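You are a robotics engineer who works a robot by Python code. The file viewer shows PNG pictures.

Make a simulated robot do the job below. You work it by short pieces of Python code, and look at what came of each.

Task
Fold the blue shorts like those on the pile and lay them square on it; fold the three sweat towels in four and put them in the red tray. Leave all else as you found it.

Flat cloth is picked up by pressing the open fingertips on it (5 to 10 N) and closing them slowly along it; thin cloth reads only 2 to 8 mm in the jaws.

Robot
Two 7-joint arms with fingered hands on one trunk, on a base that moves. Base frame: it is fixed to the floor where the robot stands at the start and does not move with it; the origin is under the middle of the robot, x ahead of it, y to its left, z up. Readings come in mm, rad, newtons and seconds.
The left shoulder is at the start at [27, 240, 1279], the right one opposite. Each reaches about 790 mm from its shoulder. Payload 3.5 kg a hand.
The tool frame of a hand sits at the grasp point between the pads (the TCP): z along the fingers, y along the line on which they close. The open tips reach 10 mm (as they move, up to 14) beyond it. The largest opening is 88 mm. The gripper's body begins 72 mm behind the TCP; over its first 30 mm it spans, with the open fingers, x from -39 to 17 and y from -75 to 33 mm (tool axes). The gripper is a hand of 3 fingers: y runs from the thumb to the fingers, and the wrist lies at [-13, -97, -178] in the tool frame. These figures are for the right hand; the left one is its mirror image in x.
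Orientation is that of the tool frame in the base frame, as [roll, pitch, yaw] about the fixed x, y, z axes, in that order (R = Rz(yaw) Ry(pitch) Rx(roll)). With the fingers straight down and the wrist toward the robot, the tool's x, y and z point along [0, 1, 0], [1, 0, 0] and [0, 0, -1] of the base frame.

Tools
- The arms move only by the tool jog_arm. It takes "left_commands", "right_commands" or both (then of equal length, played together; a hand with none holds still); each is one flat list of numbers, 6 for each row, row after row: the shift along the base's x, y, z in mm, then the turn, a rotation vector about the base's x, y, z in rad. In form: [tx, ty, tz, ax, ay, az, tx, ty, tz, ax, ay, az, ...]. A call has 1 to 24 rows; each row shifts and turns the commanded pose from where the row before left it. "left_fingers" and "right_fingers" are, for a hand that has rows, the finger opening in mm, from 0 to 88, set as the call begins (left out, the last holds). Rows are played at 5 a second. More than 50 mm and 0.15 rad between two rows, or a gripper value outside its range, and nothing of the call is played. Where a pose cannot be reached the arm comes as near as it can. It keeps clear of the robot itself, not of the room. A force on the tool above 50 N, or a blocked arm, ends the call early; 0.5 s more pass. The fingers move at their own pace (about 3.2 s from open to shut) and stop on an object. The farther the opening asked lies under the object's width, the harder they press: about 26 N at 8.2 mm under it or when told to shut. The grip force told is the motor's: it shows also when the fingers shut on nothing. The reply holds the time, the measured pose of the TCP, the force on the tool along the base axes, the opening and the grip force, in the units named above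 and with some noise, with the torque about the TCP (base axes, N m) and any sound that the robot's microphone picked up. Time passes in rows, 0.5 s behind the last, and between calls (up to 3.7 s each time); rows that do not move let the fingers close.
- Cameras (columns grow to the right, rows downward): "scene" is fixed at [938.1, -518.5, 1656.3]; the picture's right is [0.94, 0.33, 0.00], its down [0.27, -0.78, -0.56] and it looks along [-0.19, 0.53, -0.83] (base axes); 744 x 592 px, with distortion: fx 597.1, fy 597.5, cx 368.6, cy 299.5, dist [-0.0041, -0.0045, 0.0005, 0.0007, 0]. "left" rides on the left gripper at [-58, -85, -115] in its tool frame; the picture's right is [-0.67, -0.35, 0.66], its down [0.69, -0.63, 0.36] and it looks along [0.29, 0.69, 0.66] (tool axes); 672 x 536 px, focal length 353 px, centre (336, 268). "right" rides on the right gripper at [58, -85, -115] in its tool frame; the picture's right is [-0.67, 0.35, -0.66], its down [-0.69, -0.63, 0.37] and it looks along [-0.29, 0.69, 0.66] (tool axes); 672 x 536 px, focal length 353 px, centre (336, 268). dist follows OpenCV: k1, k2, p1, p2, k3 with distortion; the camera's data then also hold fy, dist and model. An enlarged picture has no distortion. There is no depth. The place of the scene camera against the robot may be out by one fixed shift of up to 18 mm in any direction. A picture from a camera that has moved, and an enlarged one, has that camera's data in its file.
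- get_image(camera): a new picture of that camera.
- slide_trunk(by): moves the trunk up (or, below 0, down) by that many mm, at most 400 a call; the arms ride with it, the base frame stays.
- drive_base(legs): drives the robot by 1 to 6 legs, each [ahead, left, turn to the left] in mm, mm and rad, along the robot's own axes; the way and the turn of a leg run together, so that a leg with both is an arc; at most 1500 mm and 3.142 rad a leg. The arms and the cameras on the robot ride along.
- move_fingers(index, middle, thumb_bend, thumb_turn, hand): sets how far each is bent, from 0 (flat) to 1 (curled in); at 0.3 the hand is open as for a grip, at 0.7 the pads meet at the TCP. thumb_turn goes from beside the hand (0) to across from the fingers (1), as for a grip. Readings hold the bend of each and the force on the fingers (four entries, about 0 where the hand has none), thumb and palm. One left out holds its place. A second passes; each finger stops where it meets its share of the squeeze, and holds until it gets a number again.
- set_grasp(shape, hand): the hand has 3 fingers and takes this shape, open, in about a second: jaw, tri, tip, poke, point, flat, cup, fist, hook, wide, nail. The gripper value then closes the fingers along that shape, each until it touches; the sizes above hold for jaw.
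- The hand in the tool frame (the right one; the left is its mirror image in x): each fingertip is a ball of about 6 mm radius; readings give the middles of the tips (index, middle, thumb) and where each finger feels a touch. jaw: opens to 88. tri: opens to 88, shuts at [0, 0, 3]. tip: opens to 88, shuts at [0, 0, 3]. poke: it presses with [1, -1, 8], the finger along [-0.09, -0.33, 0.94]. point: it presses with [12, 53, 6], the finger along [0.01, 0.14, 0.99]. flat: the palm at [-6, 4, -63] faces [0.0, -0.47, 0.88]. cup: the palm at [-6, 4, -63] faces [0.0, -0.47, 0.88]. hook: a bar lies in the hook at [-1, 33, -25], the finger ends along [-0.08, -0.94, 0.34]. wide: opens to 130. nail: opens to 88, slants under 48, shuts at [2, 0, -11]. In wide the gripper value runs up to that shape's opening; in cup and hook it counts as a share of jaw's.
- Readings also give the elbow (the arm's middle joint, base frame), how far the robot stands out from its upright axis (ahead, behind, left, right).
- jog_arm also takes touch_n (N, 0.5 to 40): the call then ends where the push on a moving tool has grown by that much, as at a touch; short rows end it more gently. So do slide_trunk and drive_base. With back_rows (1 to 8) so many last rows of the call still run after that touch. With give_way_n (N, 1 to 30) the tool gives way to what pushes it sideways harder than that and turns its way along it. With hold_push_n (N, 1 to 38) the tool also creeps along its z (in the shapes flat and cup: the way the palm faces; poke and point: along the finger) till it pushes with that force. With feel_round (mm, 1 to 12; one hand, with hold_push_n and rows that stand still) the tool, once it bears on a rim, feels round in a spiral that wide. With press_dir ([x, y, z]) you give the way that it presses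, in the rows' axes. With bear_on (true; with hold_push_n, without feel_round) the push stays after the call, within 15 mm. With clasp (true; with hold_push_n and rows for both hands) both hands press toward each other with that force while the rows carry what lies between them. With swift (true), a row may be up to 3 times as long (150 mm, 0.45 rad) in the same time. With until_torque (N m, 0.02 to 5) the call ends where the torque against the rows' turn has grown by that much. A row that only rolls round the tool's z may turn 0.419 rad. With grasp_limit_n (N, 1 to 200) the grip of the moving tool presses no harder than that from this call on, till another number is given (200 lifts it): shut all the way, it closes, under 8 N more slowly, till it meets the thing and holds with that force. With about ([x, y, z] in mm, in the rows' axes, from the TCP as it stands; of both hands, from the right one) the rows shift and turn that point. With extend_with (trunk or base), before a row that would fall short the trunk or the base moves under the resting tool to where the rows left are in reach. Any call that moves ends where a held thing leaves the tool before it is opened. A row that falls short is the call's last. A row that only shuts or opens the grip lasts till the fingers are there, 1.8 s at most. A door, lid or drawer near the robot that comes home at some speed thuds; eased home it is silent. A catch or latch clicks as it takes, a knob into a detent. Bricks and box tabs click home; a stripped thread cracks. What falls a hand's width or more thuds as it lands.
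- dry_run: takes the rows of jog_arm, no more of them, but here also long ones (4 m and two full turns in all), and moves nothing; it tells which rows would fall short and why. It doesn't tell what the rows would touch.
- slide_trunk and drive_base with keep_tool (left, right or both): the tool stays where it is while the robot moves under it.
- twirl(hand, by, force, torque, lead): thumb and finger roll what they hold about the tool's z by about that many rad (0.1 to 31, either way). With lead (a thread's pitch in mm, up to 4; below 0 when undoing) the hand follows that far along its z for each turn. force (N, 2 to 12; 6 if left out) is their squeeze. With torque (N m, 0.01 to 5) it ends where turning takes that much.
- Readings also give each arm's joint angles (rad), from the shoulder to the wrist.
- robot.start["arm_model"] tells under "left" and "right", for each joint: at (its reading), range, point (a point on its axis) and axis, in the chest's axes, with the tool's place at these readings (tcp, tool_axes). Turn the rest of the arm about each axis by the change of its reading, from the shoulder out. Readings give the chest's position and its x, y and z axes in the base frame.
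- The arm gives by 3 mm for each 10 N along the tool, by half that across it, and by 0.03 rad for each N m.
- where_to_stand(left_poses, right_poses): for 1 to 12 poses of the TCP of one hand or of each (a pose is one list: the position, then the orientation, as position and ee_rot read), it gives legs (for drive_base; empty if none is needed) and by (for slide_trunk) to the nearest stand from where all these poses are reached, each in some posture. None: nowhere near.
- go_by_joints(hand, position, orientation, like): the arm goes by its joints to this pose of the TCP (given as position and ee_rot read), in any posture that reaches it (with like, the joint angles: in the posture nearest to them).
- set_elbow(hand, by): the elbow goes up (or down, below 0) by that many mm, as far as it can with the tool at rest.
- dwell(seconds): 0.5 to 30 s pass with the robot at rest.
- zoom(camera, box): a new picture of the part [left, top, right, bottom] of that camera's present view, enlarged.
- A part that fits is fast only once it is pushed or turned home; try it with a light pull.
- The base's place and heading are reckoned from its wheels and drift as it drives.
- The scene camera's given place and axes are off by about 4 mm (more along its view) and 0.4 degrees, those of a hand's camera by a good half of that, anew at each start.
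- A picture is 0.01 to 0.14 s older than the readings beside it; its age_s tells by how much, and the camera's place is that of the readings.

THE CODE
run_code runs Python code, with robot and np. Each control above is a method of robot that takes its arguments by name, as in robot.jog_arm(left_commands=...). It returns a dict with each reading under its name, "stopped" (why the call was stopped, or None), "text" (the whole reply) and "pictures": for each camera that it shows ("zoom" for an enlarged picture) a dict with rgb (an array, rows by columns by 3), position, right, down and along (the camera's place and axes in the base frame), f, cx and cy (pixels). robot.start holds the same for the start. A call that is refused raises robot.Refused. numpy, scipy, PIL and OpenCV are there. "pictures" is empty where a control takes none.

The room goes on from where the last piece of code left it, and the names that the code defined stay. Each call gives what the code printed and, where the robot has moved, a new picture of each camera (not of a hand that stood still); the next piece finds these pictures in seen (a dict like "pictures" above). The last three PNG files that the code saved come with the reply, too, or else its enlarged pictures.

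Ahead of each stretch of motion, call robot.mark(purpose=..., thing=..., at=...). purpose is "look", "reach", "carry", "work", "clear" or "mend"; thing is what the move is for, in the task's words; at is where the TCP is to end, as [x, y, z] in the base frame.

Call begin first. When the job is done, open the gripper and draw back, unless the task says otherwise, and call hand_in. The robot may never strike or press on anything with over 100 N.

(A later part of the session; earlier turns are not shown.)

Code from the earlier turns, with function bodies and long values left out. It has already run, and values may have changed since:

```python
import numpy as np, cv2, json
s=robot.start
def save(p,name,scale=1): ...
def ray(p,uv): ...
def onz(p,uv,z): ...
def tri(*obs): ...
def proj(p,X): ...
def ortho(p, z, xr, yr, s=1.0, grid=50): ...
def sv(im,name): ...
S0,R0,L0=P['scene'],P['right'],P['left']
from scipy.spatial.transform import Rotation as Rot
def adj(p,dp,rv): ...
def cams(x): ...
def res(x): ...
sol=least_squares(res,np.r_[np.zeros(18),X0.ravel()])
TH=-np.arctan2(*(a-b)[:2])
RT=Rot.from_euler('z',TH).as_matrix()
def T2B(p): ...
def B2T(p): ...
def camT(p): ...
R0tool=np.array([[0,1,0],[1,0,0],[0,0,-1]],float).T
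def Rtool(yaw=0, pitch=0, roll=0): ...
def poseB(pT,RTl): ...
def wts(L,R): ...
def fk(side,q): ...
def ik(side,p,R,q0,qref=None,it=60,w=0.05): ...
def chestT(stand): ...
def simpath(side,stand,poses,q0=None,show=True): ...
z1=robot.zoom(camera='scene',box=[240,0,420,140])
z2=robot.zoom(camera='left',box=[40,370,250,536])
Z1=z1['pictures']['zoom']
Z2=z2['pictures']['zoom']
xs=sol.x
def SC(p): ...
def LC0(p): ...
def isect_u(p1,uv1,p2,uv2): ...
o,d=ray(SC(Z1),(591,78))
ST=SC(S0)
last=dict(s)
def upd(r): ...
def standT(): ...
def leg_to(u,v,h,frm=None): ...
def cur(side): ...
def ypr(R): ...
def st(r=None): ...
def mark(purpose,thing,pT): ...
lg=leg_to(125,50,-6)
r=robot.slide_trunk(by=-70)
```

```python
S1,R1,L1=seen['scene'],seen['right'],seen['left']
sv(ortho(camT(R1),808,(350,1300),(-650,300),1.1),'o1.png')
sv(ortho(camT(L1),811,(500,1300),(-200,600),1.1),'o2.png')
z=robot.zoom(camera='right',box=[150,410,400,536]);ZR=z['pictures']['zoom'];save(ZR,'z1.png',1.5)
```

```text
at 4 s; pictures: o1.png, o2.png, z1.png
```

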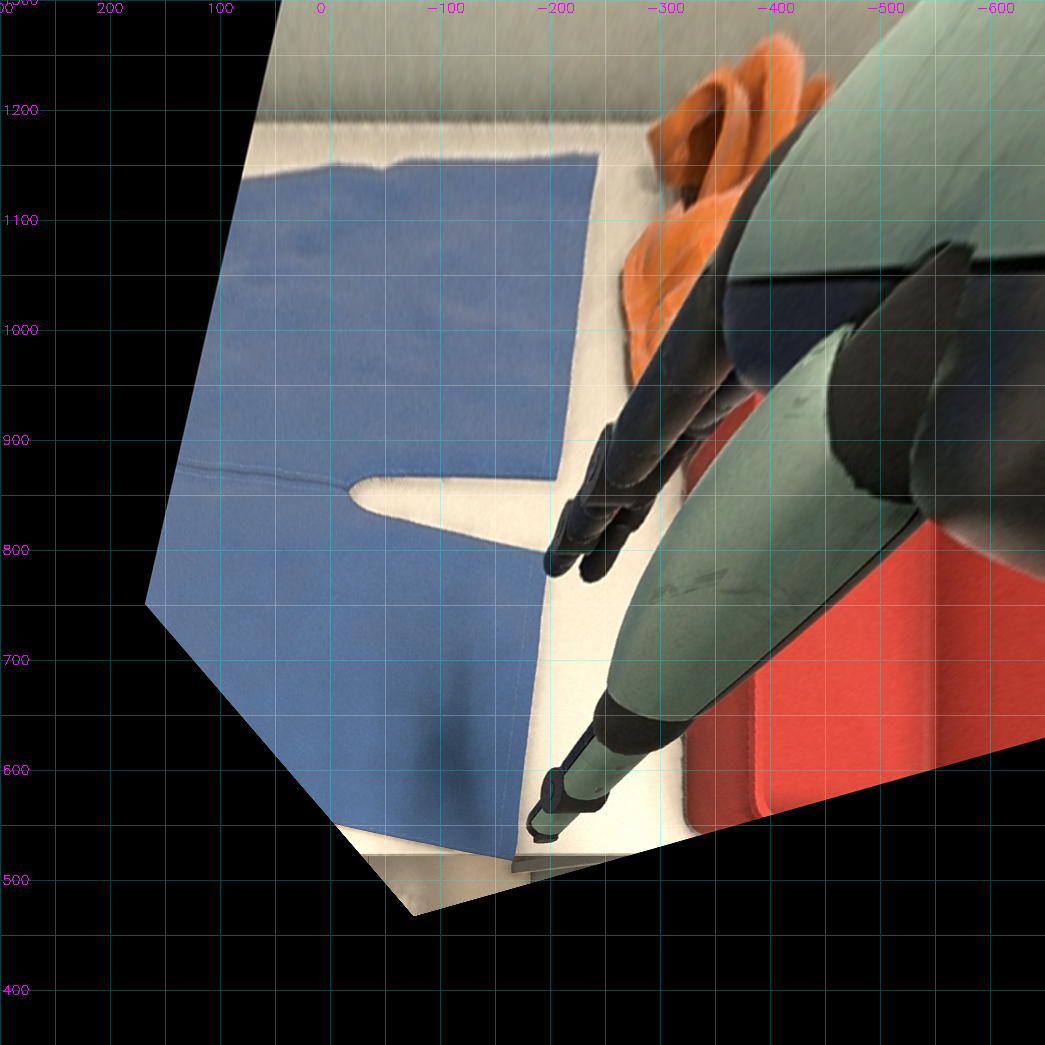

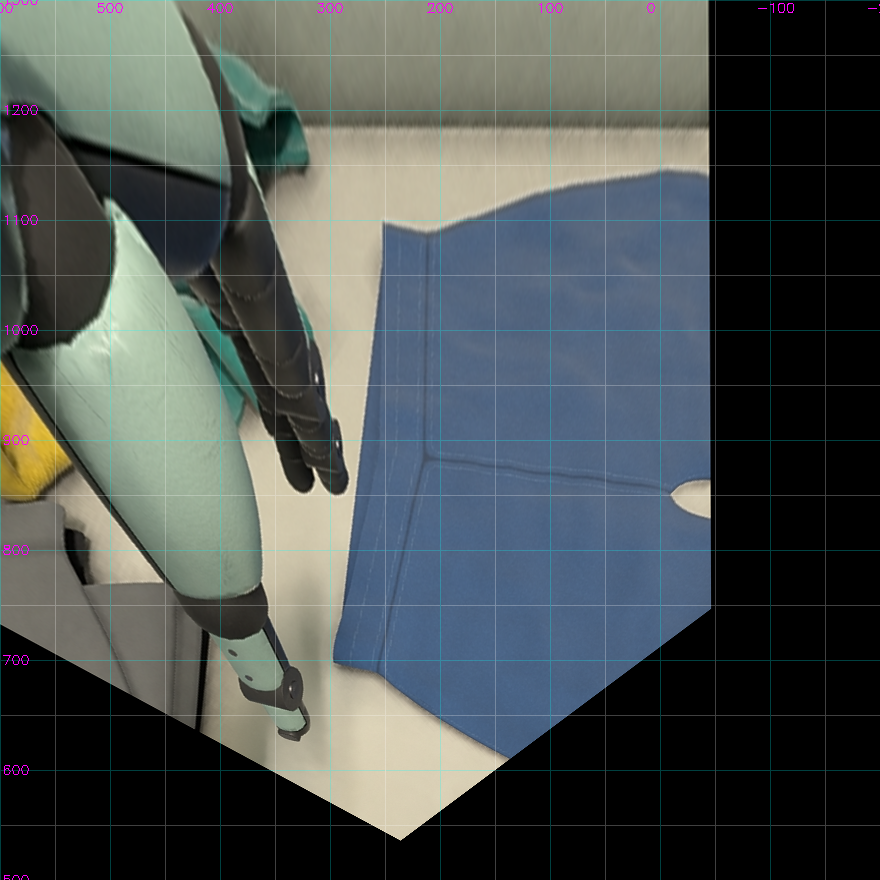

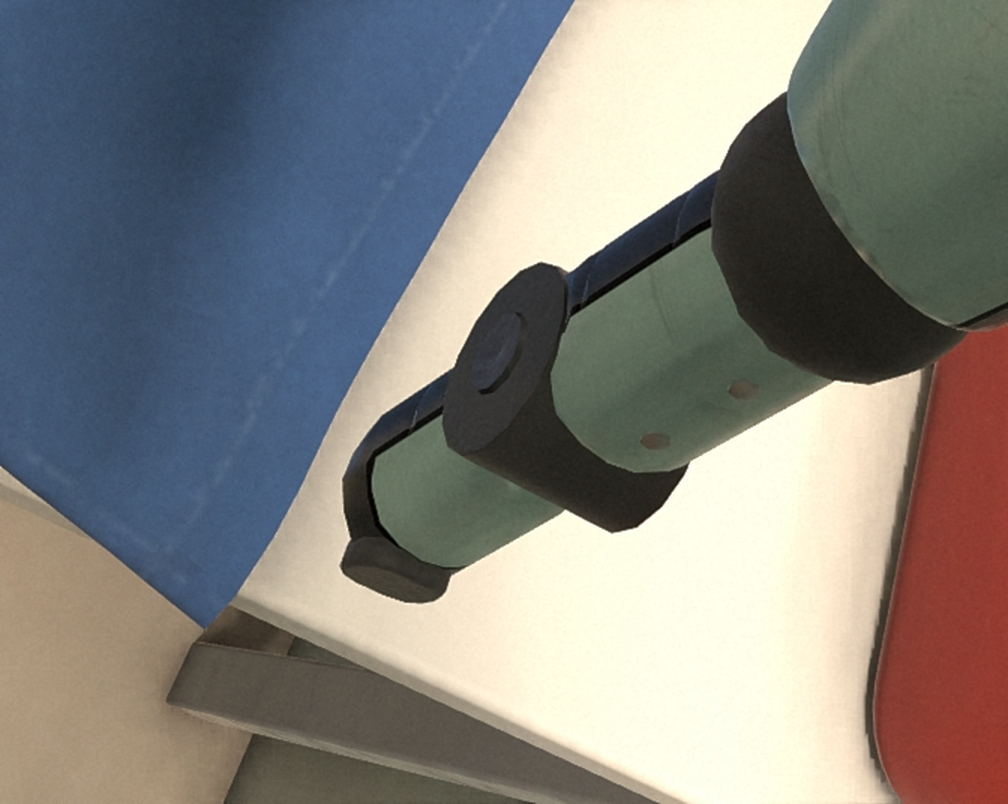

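```python
from scipy.spatial.transform import Slerp
from scipy.interpolate import PchipInterpolator
def rows_from(poses):
    out=[]
    for (p0,Ra),(p1,Rb) in zip(poses[:-1],poses[1:]):
        out+=list(RT@(np.array(p1)-np.array(p0)))+list(RT@Rot.from_matrix(Rb@Ra.T).as_rotvec())
    return [round(float(x),4) for x in out]
def plan(L=None,R=None,step=40,rstep=0.13,start=None,ease=True):
    # L,R: lists of (p,Rm) waypoints with equal counts; smooth curve through them
    W={}
    for sd,w in(('left',L),('right',R)):
        if w: W[sd]=[(start or {}).get(sd) or cur(sd)]+[(np.array(p,float),Rm) for p,Rm in w]
    n=len(next(iter(W.values())))
    seg=[max(max(np.linalg.norm(w[i+1][0]-w[i][0])/step,Rot.from_matrix(w[i+1][1]@w[i][1].T).magnitude()/rstep,1e-3) for w in W.values()) for i in range(n-1)]
    t=np.r_[0,np.cumsum(seg)];N=max(1,int(np.ceil(t[-1])))
    while True:
        if ease and N>=3:
            d=np.ones(N+1);d[0]=0.6;d[-1]=0.4;ts=np.r_[0,np.cumsum(d)]/d.sum()*t[-1]
        else: ts=np.linspace(0,t[-1],N+1)
        ts[-1]=t[-1];res={};ok=True
        for sd,w in W.items():
            Pp=PchipInterpolator(t,np.array([x[0] for x in w]))(ts);Rr=Slerp(t,Rot.from_matrix([x[1] for x in w]))(ts).as_matrix()
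            res[sd]=list(zip(Pp,Rr));rr=np.array(rows_from(res[sd])).reshape(-1,6)
            if np.linalg.norm(rr[:,:3],axis=1).max()>49 or np.linalg.norm(rr[:,3:],axis=1).max()>0.148: ok=False
        if ok:return res
        N+=1
def run(pl,fl=None,fr=None,pad=0,**kw):
    n=len(next(iter(pl.values())))-1;i=0;r=None
    while i<n:
        j=min(n,i+24-pad);k={sd+'_commands':rows_from(p[i:j+1])+([0.0]*6*pad if j==n else []) for sd,p in pl.items()}
        if i==0:
            if fl is not None:k['left_fingers']=fl
            if fr is not None:k['right_fingers']=fr
        r=robot.jog_arm(**k,**kw);upd(r);i=j
        if r['stopped']:break
    return r
def dry(pl):
    n=len(next(iter(pl.values())))-1;idx=np.unique(np.round(np.linspace(0,n,min(n,24)+1)).astype(int))
    r=robot.dry_run(**{sd+'_commands':rows_from([p[i] for i in idx]) for sd,p in pl.items()});print(n,'rows:',r['text'])
def still(sides,n,**kw):
    return upd(robot.jog_arm(**{sd+'_commands':[0.0]*6*n for sd in sides},**kw))
pl=plan([((732,262,870),Rtool(-6.5)),((734,262,834),Rtool(-6.5))],[((565,-143,870),Rtool(-6.5)),((565,-145,834),Rtool(-6.5))])
dry(pl)
mark('reach','blue shorts',(734,262,822))
r=run(pl,52,52);st(r)
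for sd in('left','right'):print(last[sd+'_fingertips'])
```

```text
6 rows: every row is in reach
left fingertips at the last pose, as now bent (base frame): [[810.0, -129.0, 833.0], [819.0, -118.0, 832.0], [730.0, -70.0, 834.0]]
right fingertips at the last pose, as now bent (base frame): [[480.0, -408.0, 833.0], [474.0, -420.0, 832.0], [395.0, -357.0, 834.0]]
stopped: None t 5.9
stand [123.6  48.4  -6. ] chest [ 122.   46. 1207.]
left [733.2 262.2 835. ] [-6.2 -0.2 -0.1] F [ 0.5 -0.8  0.1] gap 52.2 grip 0.0 ff [0.1, 0.0, 0.0, 0.1, 0.0, 0.0] elb [362. 354. 966.] q [ 0.53  0.38 -0.08  1.43  0.71 -1.42  0.59]
right [ 563.8 -145.9  835. ] [-6.2 -0.1  0.1] F [-0.7 -1.1 -0.2] gap 53.1 grip 0.2 ff [0.1, 0.0, 0.0, 0.0, 0.1, 0.0] elb [ 244. -322.  950.] q [ 0.39  0.47 -0.59  1.94  0.65 -1.72  1.32]
[[-4.6, 31.2, 4.9], [9.5, 32.0, 3.3], [-0.2, -32.8, 2.3]]
[[5.3, 32.2, 4.0], [-8.6, 32.1, 2.4], [-0.3, -31.8, 2.6]]
at 6 s; pictures: scene, right, left
```

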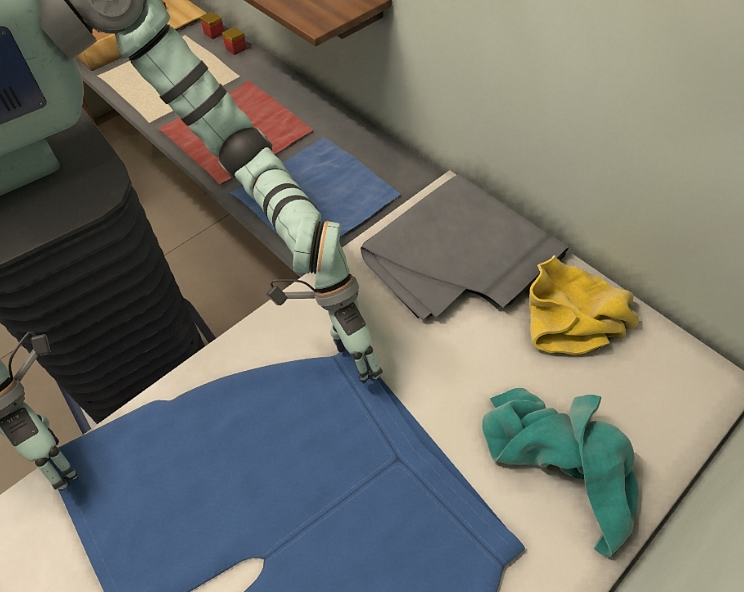

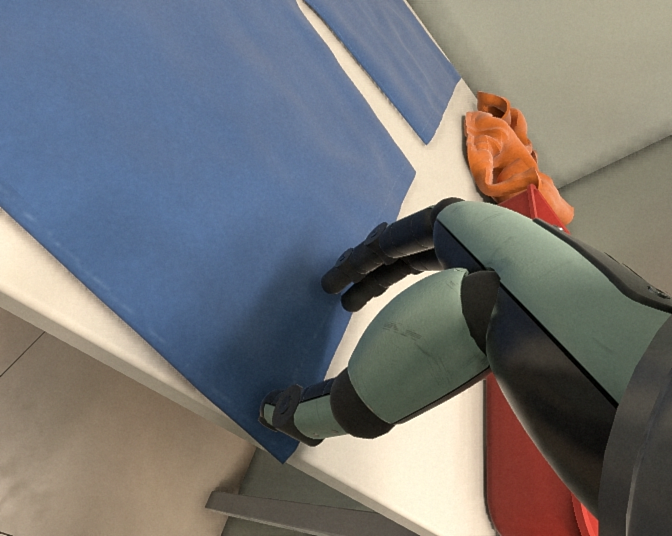

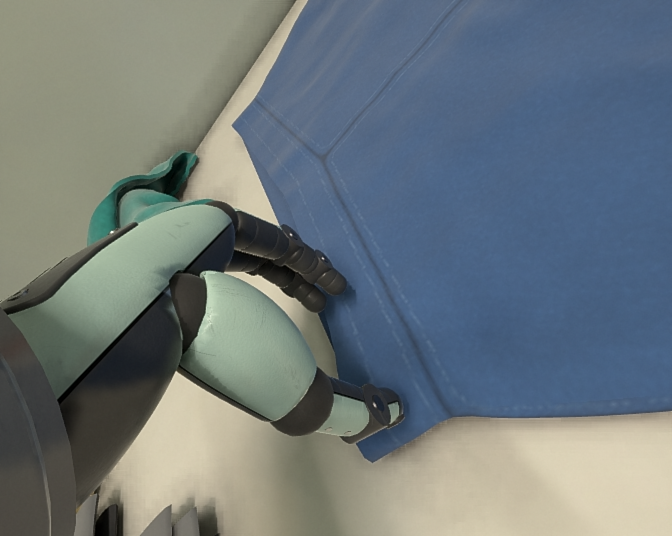

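```python
S2,R2,L2=seen['scene'],seen['right'],seen['left']
print(tri((camT(R1),(201.5,492)),(camT(R2),(283.5,463))))
print(tri((camT(R1),(358.5,222.5)),(camT(R2),(426.5,144.5))))
print(tri((camT(L1),(403,368)),(camT(L2),(373,462))))
print(tri((camT(L1),(441,342)),(camT(L2),(451,417))))
print(tri((camT(L1),(362,200)),(camT(L2),(324,157))))
def tipsT(sd):
    p,R=cur(sd);return np.array([p+R@np.array(t) for t in last[sd+'_fingertips']])
def orthomark(cam,z,ur,vr,sc,pts):
    im=ortho(cam,z,ur,vr,sc)
    for q in pts: cv2.circle(im,(int((vr[1]-q[1])*sc),int((ur[1]-q[0])*sc)),int(6*sc),(255,255,0),1)
    return im
a=orthomark(camT(L2),812,(650,850),(170,350),3,tipsT('left'));b=orthomark(camT(R2),811,(480,680),(-230,-50),3,tipsT('right'))
sv(np.hstack([a,b]),'o1.png')
print(tipsT('left').round(1),tipsT('right').round(1))
print(proj(SC(S2),tipsT('left')),proj(SC(S2),tipsT('right')))
z=robot.zoom(camera='scene',box=[320,320,420,400]);Za=z['pictures']['zoom']
z=robot.zoom(camera='scene',box=[10,420,110,500]);Zb=z['pictures']['zoom']
def drawpts(p,cam,pts,r=6,col=(255,255,0)):
    im=p['rgb'].copy()
    for q in pts:
        uv=proj(cam,q);d=(q-cam['position'])@cam['along'];cv2.circle(im,(int(round(uv[0])),int(round(uv[1]))),max(2,int(r*cam['f']/d)),col,1)
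    return im
sv(np.hstack([drawpts(Za,SC(Za),tipsT('left')),drawpts(Zb,SC(Zb),tipsT('right'))]),'o2.png')
```

```text
(array([ 518. , -163.9,  812.8]), [0.4, 0.4])
(array([ 870. , -208.4,  806. ]), [0.9, 0.9])
(array([696. , 294.9, 812.9]), [0.5, 0.5])
(array([688.7, 256.5, 811. ]), [0.3, 0.3])
(array([878.1, 212.3, 813.4]), [0.5, 0.5])
[[763.7 254.2 830. ]
 [766.  268.1 831.6]
 [700.5 265.5 832.8]] [[ 596.4 -144.1  831. ]
 [ 594.8 -157.9  832.5]
 [ 532.2 -142.7  832.5]]
[[366.04300666 378.9579918 ]
 [373.50221406 373.97086741]
 [344.19843308 348.21995208]] [[ 81.59404332 475.56705493]
 [ 71.7107208  481.06033799]
 [ 60.46546598 443.00221584]]
at 6 s; pictures: o1.png, o2.png
```

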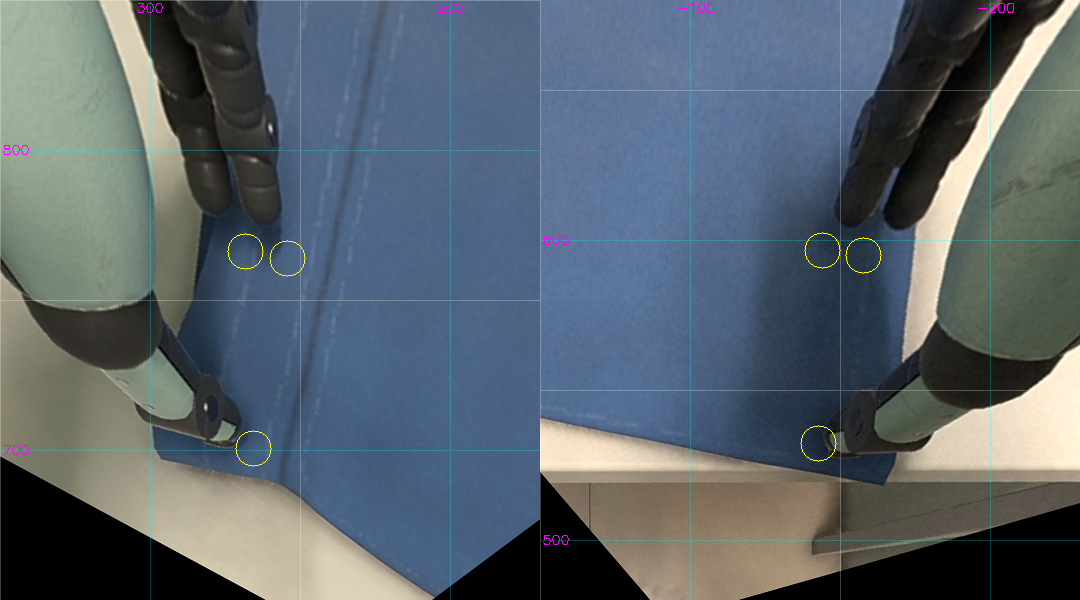

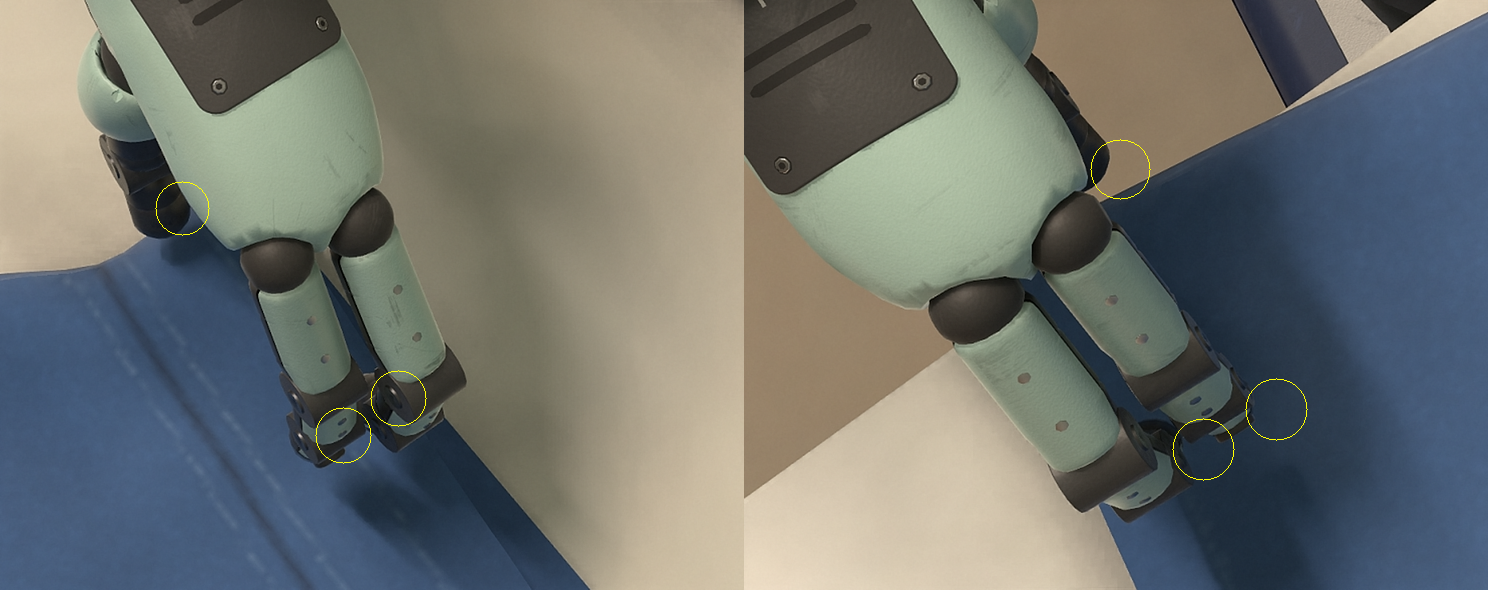

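```python
mark('reach','blue shorts',(734,262,818))
r=still(['left','right'],7,hold_push_n=7);st(r);print(r['text'][:600])
for sd in('left','right'):print(last[sd+'_fingertips'],tipsT(sd).round(1))
```

```text
stopped: None t 7.7
stand [123.6  48.4  -6. ] chest [ 122.   46. 1207.]
left [732.6 261.7 816.2] [-6.2 -0.2 -0.1] F [ 1.1 -0.8  0.5] gap 52.2 grip 0.0 ff [0.0, 0.1, 0.1, 0.0, 0.1, 0.0] elb [358. 353. 963.] q [ 0.52  0.37 -0.09  1.38  0.68 -1.35  0.56]
right [ 563.2 -145.5  817.9] [-6.2 -0.1  0.1] F [ 0.1 -0.6 -0.2] gap 53.1 grip 0.1 ff [0.1, 0.0, 0.0, 0.0, 0.1, 0.0] elb [ 241. -322.  948.] q [ 0.38  0.47 -0.61  1.9   0.6  -1.65  1.31]
t: 7.7
left_position: [771.8, -97.8, 816.2]
left_ee_rot: [-3.138, 0.002, 0.993]
left_ft_force: [0.6, -1.2, 0.5]
left_mean force: [0.22, -0.66, 0.05]
left_ft_torque: [0.13, 0.16, 0.03]
left_finger_gap: 52.2
left_grip_force: 0.0
left_shape: jaw
left_bend: [0.47, 0.46, 0.46, 1.0]
left_finger forces: [0.0, 0.1, 0.1, 0.0, 0.1, 0.0]
left_fingertips: [[-4.6, 31.2, 4.9], [9.5, 32.0, 3.3], [-0.2, -32.8, 2.3]]
left_joint angles: [0.52, 0.374, -0.093, 1.384, 0.682, -1.351, 0.565]
left_elbow: [479.0, 153.0, 963.0]
right_position: [436.6, -384.4, 817.9]
right_ee_rot: [-3.14, -0.002, 0.993]
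right_ft_force: 
[[-4.6, 31.2, 4.9], [9.5, 32.0, 3.3], [-0.2, -32.8, 2.3]] [[763.1 253.7 811.2]
 [765.5 267.6 812.8]
 [700.  265.  814. ]]
[[5.3, 32.2, 4.0], [-8.6, 32.1, 2.4], [1.2, -33.0, 3.0]] [[ 595.8 -143.7  813.9]
 [ 594.2 -157.5  815.4]
 [ 530.5 -140.7  815. ]]
at 8 s; pictures: scene, right, left
```

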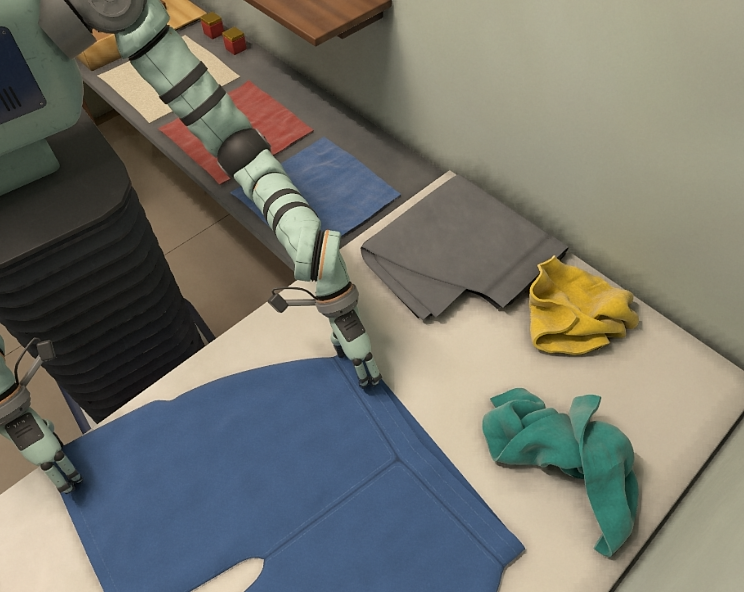

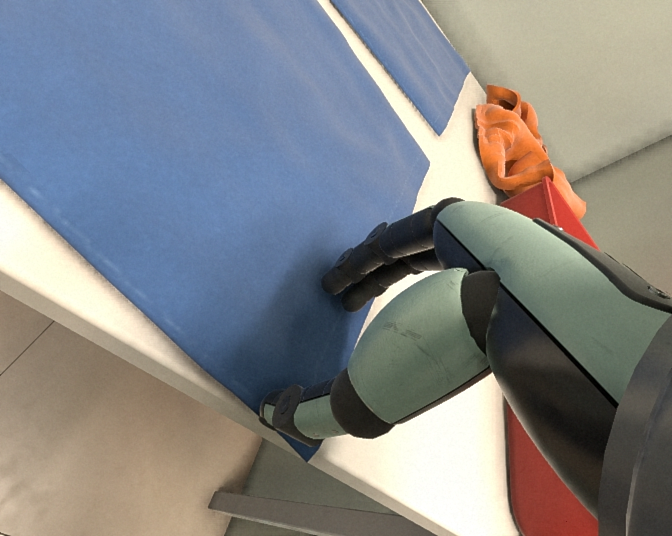

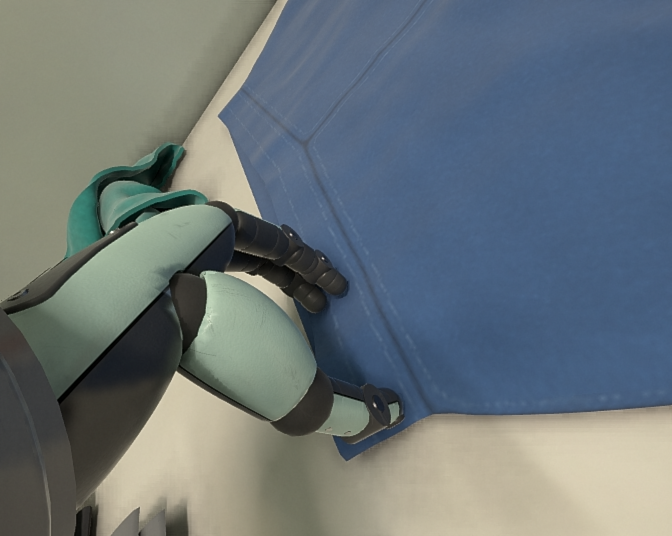

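```python
r=still(['left','right'],5,hold_push_n=7);st(r)
for sd in('left','right'):print(last[sd+'_mean force'],last[sd+'_fingertips'],tipsT(sd).round(1))
```

```text
stopped: None t 9.0
stand [123.6  48.4  -6. ] chest [ 119.   46. 1207.]
left [733.  261.6 812. ] [-6.2  0.1 -0.1] F [ 1.4 -0.2  6.6] gap 51.6 grip 0.0 ff [0.1, 0.1, 0.0, 0.0, 0.0, 0.0] elb [359. 352. 964.] q [ 0.52  0.37 -0.1   1.36  0.67 -1.32  0.55]
right [ 563.6 -145.6  811.5] [-6.2  0.4  0.1] F [-1.4  1.1  8.4] gap 53.1 grip 0.1 ff [0.0, 0.1, 0.0, 0.1, 0.1, 0.1] elb [ 239. -322.  948.] q [ 0.38  0.47 -0.62  1.88  0.57 -1.61  1.3 ]
[0.93, -0.59, 3.71] [[-4.8, 32.0, 2.8], [9.5, 32.0, 3.3], [-0.2, -32.8, 2.3]] [[764.3 253.4 809.3]
 [765.8 267.6 808.7]
 [700.4 265.  809.6]]
[-0.45, 0.66, 3.38] [[5.3, 32.2, 4.0], [-8.6, 32.1, 2.4], [1.2, -33.0, 3.0]] [[ 596.2 -143.9  807.7]
 [ 594.6 -157.7  809.3]
 [ 531.  -140.9  808.3]]
at 9 s; pictures: scene, right, left
```

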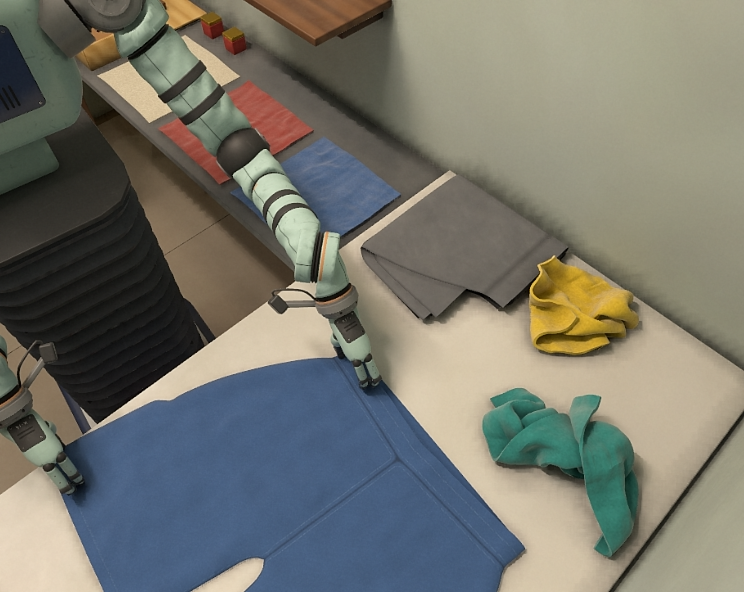

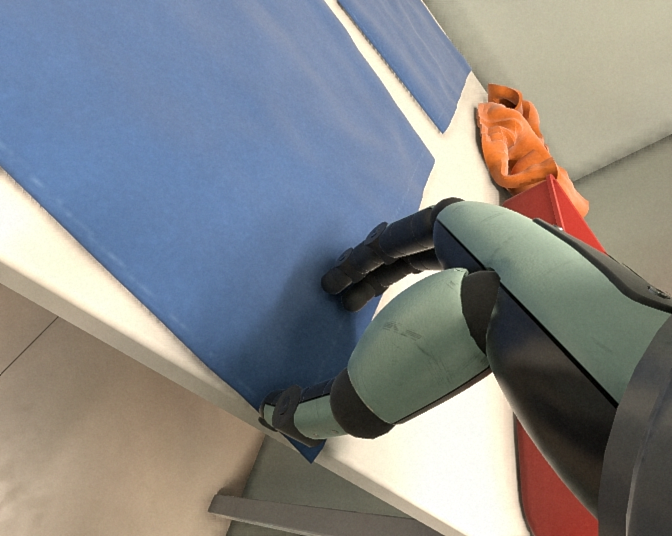

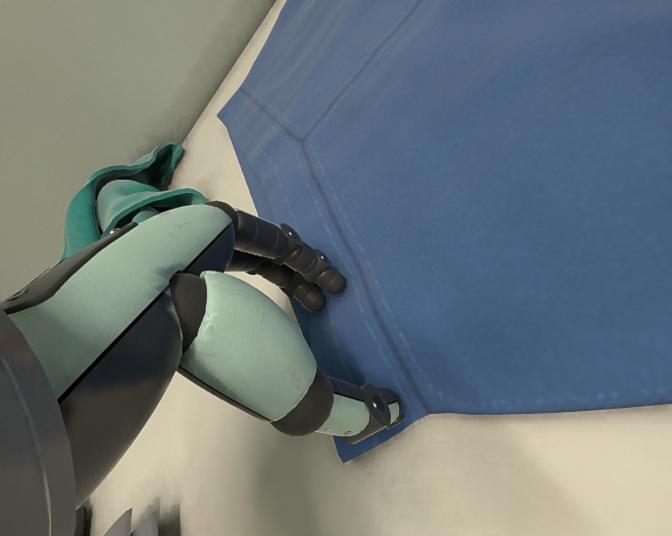

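```python
mark('reach','blue shorts',(733,262,812))
r=still(['left','right'],11,hold_push_n=7,left_fingers=0,right_fingers=0);st(r)
for sd in('left','right'):print(last[sd+'_mean force'],last[sd+'_fingertips'],tipsT(sd).round(1))
```

```text
stopped: None t 13.9
stand [123.6  48.4  -6. ] chest [ 120.   45. 1207.]
left [732.9 260.2 813.3] [-6.3 -0.1 -0.1] F [-0.5 -3.2  6.8] gap 0.0 grip 25.9 ff [0.0, 0.0, 0.0, 0.0, 0.1, 0.1] elb [360. 352. 964.] q [ 0.52  0.37 -0.1   1.36  0.68 -1.33  0.56]
right [ 563.5 -145.5  812.1] [-6.2  0.   0.2] F [-0.5  0.8  6.8] gap 0.0 grip 25.8 ff [0.0, 0.0, 0.0, 0.0, 0.0, 0.0] elb [ 240. -321.  948.] q [ 0.38  0.47 -0.62  1.88  0.58 -1.62  1.3 ]
[-1.84, -2.76, 7.07] [[-5.3, 3.1, 3.2], [10.7, 2.0, 2.4], [0.3, -10.9, 2.4]] [[735.4 254.6 810.1]
 [736.1 270.7 810.9]
 [722.1 261.7 810.9]]
[0.73, 1.09, 6.6] [[6.6, 8.2, 2.9], [-12.0, 3.9, 3.9], [0.9, -4.9, 3.3]] [[ 572.4 -139.8  809.2]
 [ 566.1 -157.8  808.2]
 [ 558.8 -144.   808.8]]
at 14 s; pictures: scene, right, left
```

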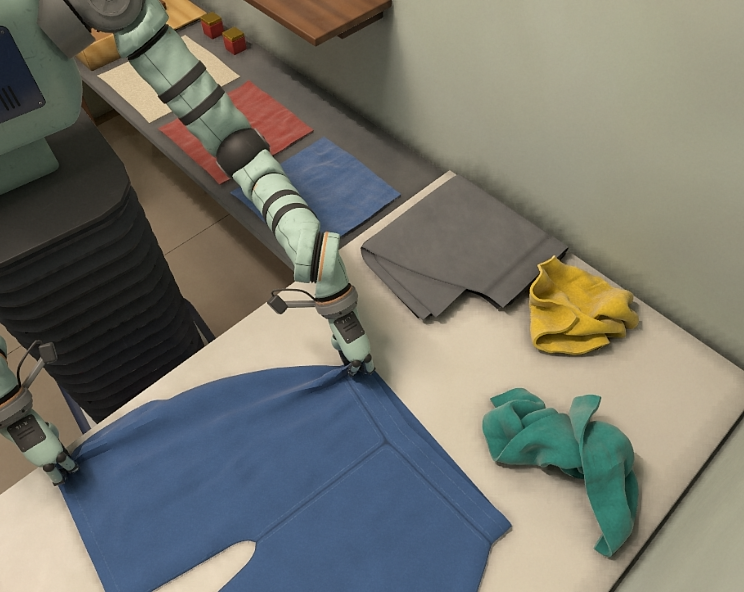

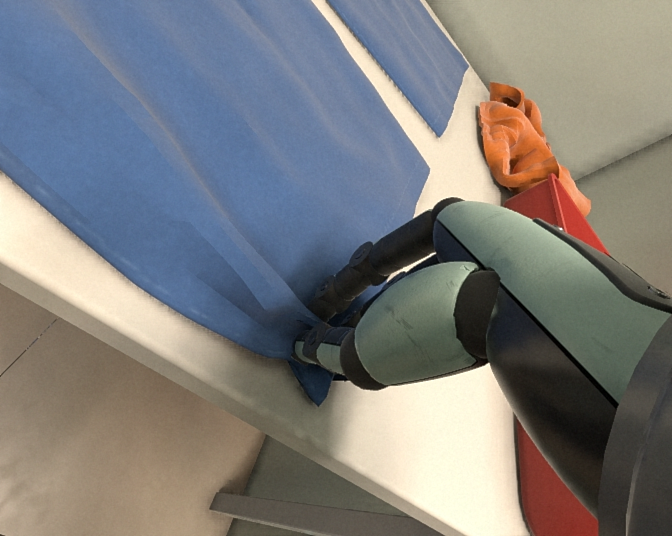

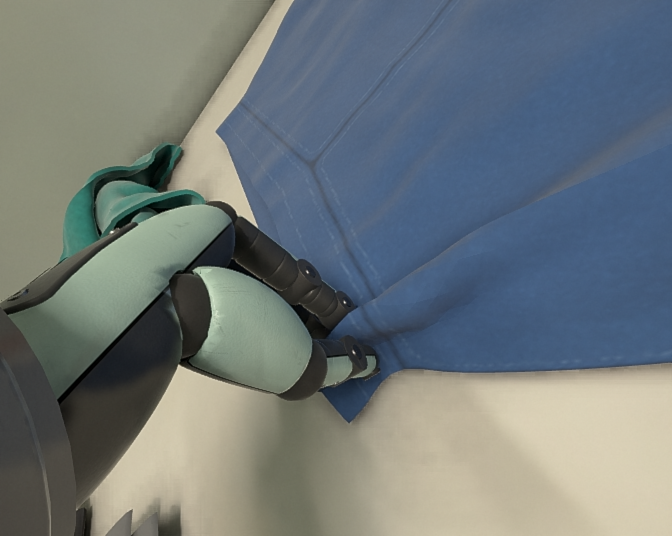

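```python
pl=plan([((727,261,832),Rtool(-6.5)),((665,268,850),Rtool(-6.5))],[((557,-145,832),Rtool(-6.5)),((492,-137,850),Rtool(-6.5))],step=16)
mark('work','blue shorts',(665,268,850))
r=run(pl);st(r)
S3,R3,L3=seen['scene'],seen['right'],seen['left']
```

```text
stopped: None t 15.9
stand [123.6  48.4  -6. ] chest [ 121.   46. 1206.]
left [665.9 269.  846.4] [-6.8  0.1  0.3] F [ 1.3 -0.7 -0.9] gap 0.0 grip 25.4 ff [0.0, 0.0, 0.1, 0.0, 0.0, 0.0] elb [306. 372. 941.] q [ 0.33  0.38 -0.05  1.76  0.76 -1.59  0.67]
right [ 492.1 -136.7  847.1] [-6.8 -0.2 -0.2] F [ 0.4  1.3 -1. ] gap 0.0 grip 26.1 ff [0.1, 0.0, 0.0, 0.0, 0.0, 0.0] elb [ 192. -320.  933.] q [ 0.22  0.46 -0.6   2.2   0.62 -1.9   1.41]
at 16 s; pictures: scene, right, left
```

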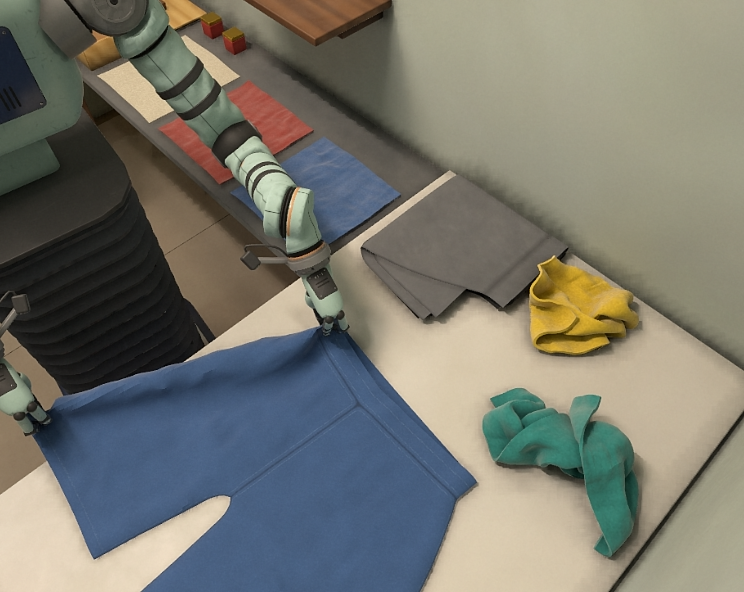

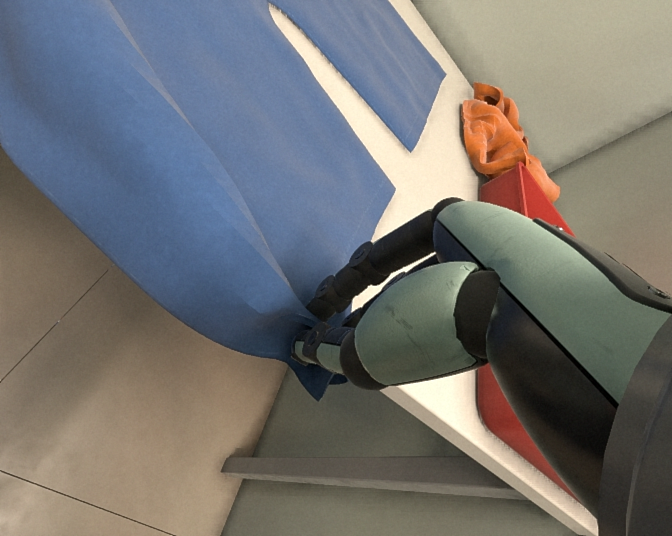

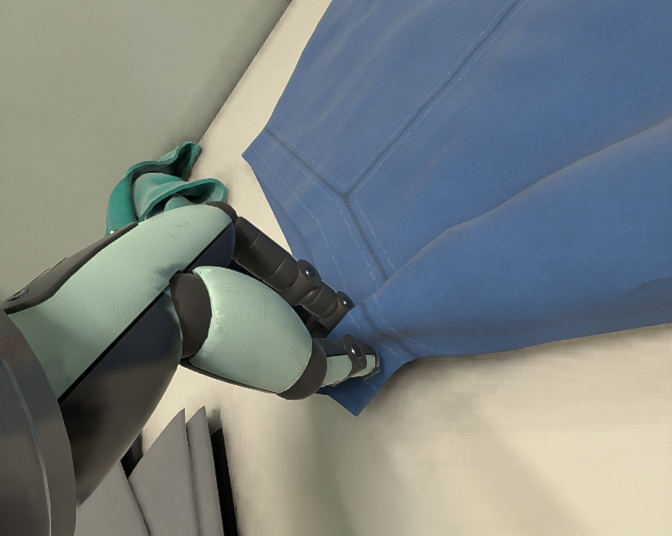

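```python
ZT=802.5
a=ortho(SC(S3),808,(430,1200),(-330,400),1.0)
b=ortho(camT(R3),807,(430,1200),(-330,100),1.0)
c=ortho(camT(L3),807,(430,1200),(-30,400),1.0)
sv(np.hstack([a,b,c]),'o1.png')
```

```text
at 16 s; pictures: o1.png
```

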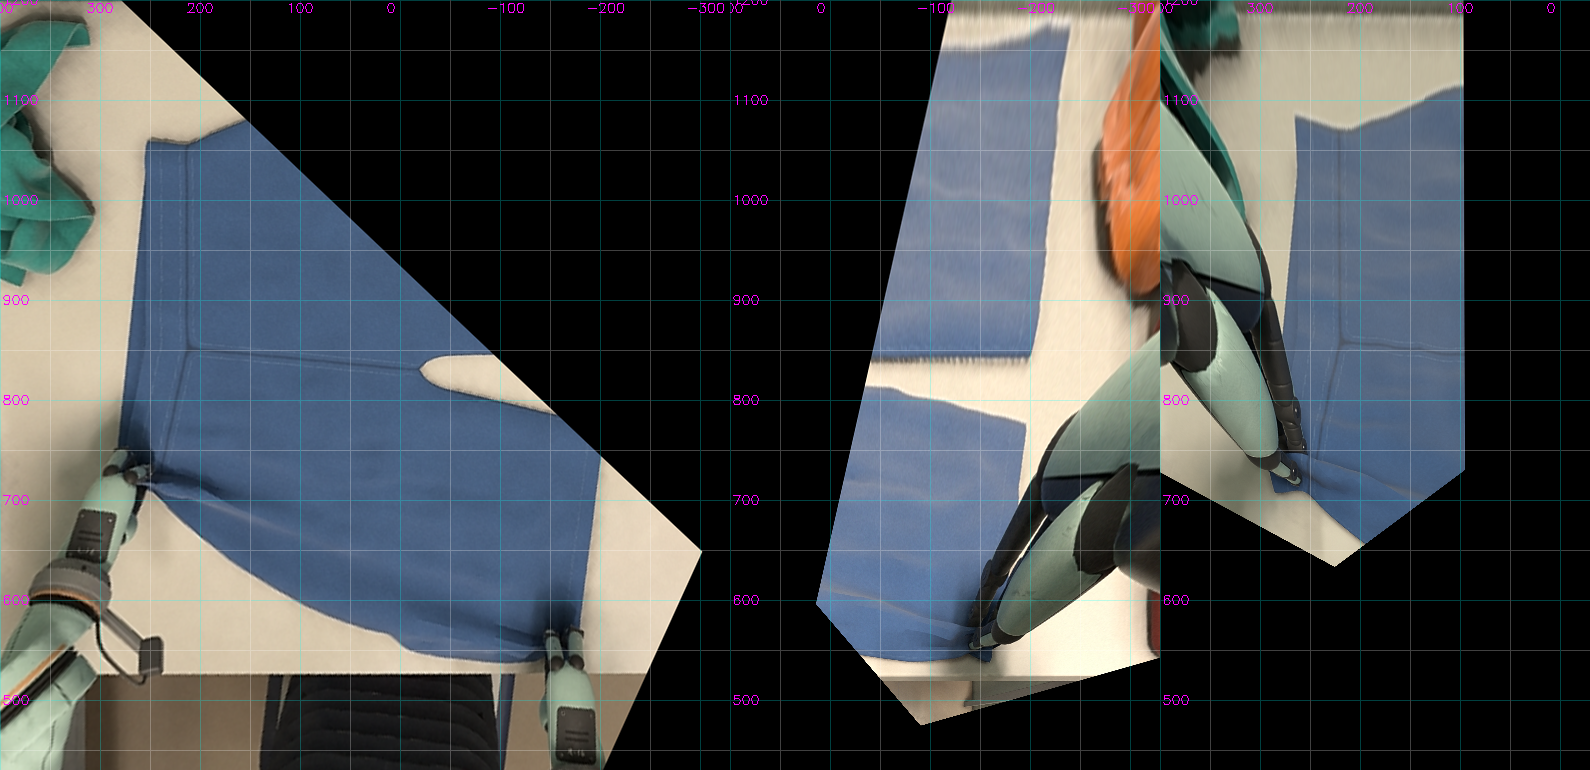

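```python
S3,R3,L3=seen['scene'],seen['right'],seen['left']
def three(zs=808,zh=809,ur=(430,1200)):
    a=ortho(SC(seen['scene']),zs,ur,(-330,400),1.0)
    b=ortho(camT(seen['right']),zh,ur,(-330,100),1.0)
    c=ortho(camT(seen['left']),zh,ur,(-30,400),1.0)
    sv(np.hstack([a,b,c]),'o1.png')
three()
```

```text
at 16 s; pictures: o1.png
```

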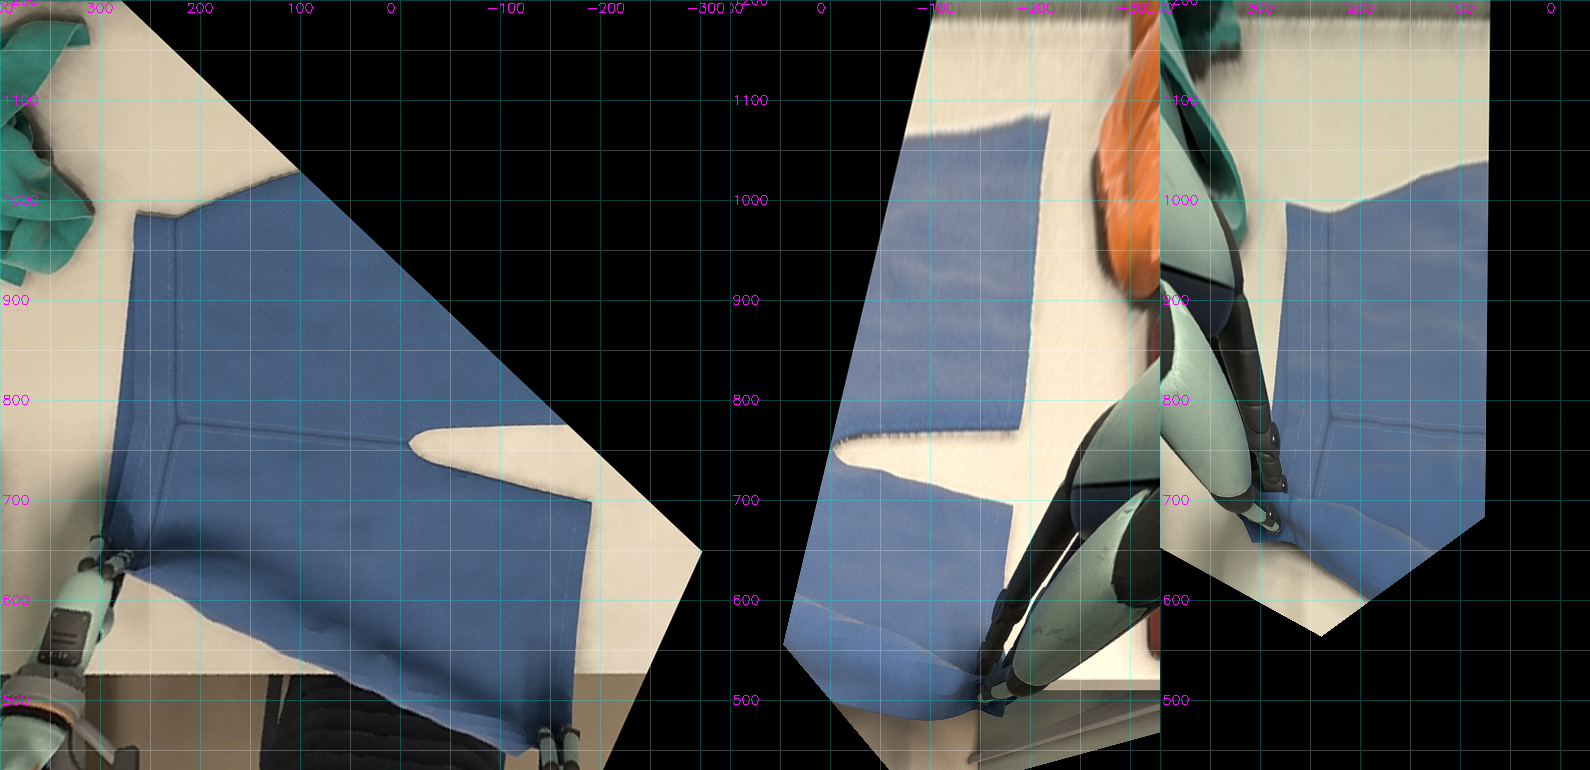

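```python
def emu(wp,stand,dz=0):
    u0,v0,h0=standT();u,v,h=stand
    Rz=Rot.from_euler('z',h0-h,degrees=True).as_matrix()
    return [(Rz@(np.array(p,float)-[u,v,dz])+[u0,v0,0],Rz@Rm) for p,Rm in wp]
def dry_at(stand,L,R,dz=0,show=True):
    k={}
    for sd,w in(('left',L),('right',R)):
        if w:k[sd+'_commands']=rows_from([cur(sd)]+emu(w,stand,dz))
    r=robot.dry_run(**k);t='\n'.join(l for l in r['text'].split('\n') if 'fingertips' not in l)
    if show:print(stand,dz,t[:420])
    return r
def crease(W,ang,dl=40,dr=245,al=272):
    a=np.radians(ang);n=np.array([np.cos(a),np.sin(a)]);d=np.array([np.sin(a),-np.cos(a)])
    c=np.array(W)+al*d;return c+dl*n,c+dr*n
for W,ang,yw in[((725,295),-13,(62,70)),((735,305),-20,(60,65))]:
    a,b=crease(W,ang);print(a,b)
    for stand in[(320,-100,20),(310,-60,25),(310,-150,30),(330,-30,10)]:
        dry_at(stand,[((*a,900),Rtool(yw[0])),((*a,815),Rtool(yw[0])),((*a,980),Rtool(yw[0]-10)),((a[0],a[1]+60,1110),Rtool(35,15))],
               [((*b,900),Rtool(yw[1])),((*b,815),Rtool(yw[1])),((*b,980),Rtool(yw[1]-10)),((b[0]-40,b[1]-10,1110),Rtool(35,15))])
```

```text
[702.78811581  20.9733002 ] [902.53397909 -25.14166594]
(320, -100, 20) 0 left hand would fall short: row 1, 3, 4 (row 1: the arm would meet the robot's body; short by 23.0 mm and 0.052 rad; another posture of the arm reaches the last pose; with extend_with the robot looks for a place from which the rows are in reach)
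(310, -60, 25) 0 left hand would fall short: row 1, 3, 4 (row 1: the arm would meet the robot's body; short by 38.0 mm and 0.07 rad; another posture of the arm reaches the last pose; with extend_with the robot looks for a place from which the rows are in reach)
(310, -150, 30) 0 every row is in reach
(330, -30, 10) 0 left hand would fall short: row 1, 2, 3, 4 (row 1: the arm would meet the robot's body; short by 59.0 mm and 0.175 rad; another posture of the arm reaches the last pose; with extend_with the robot looks for a place from which the rows are in reach)
[679.55822585  35.72280141] [872.19521311 -34.39132797]
(320, -100, 20) 0 left hand would fall short: row 1, 3, 4 (row 1: the arm would meet the robot's body; short by 21.0 mm and 0.052 rad; another posture of the arm reaches the last pose; with extend_with the robot looks for a place from which the rows are in reach)
(310, -60, 25) 0 left hand would fall short: row 1, 3, 4 (row 1: the arm would meet the robot's body; short by 37.0 mm and 0.07 rad; another posture of the arm reaches the last pose; with extend_with the robot looks for a place from which the rows are in reach)
(310, -150, 30) 0 left hand would fall short: row 3, 4 (row 3: the arm would meet the robot's body; short by 30.0 mm and 0.035 rad; another posture of the arm reaches the last pose; with extend_with the robot looks for a place from which the rows are in reach)
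(330, -30, 10) 0 left hand would fall short: row 1, 2, 3, 4 (row 1: the arm would meet the robot's body; short by 56.0 mm and 0.157 rad; another posture of the arm reaches the last pose; with extend_with the robot looks for a place from which the rows are in reach)
at 16 s; pictures: scene
```

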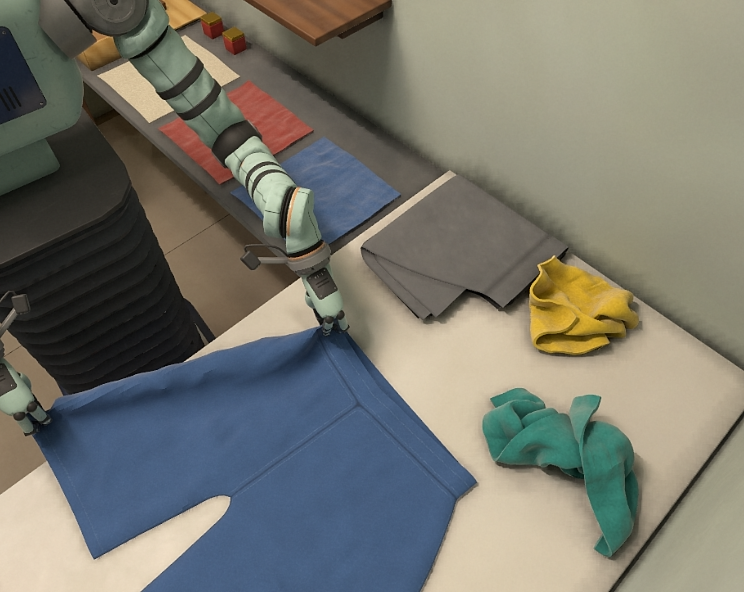

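```python
def camRobot(p):
    u,v,h=standT();Rz=Rot.from_euler('z',-h,degrees=True).as_matrix();q=dict(p)
    q['position']=Rz@(p['position']-np.array([u,v,0]))
    for k in('right','down','along'):q[k]=Rz@p[k]
    return q
sv(np.hstack([ortho(camRobot(SC(S3)),z,(-300,400),(-300,300),0.8) for z in(760,820,880)]),'o1.png')
pl=plan([((612,296,852),Rtool(-13,-10)),((635,291,895),Rtool(-13,-12))],[((392,-88,862),Rtool(-13,-12)),((440,-98,955),Rtool(-13,-12))],step=22)
dry(pl)
```

```text
11 rows: every row is in reach
left fingertips at the last pose, as now bent (base frame): [[696.0, -32.0, 890.0], [706.0, -20.0, 891.0], [689.0, -19.0, 894.0]]
right fingertips at the last pose, as now bent (base frame): [[357.0, -287.0, 950.0], [342.0, -298.0, 951.0], [344.0, -282.0, 953.0]]
at 16 s; pictures: scene, o1.png
```

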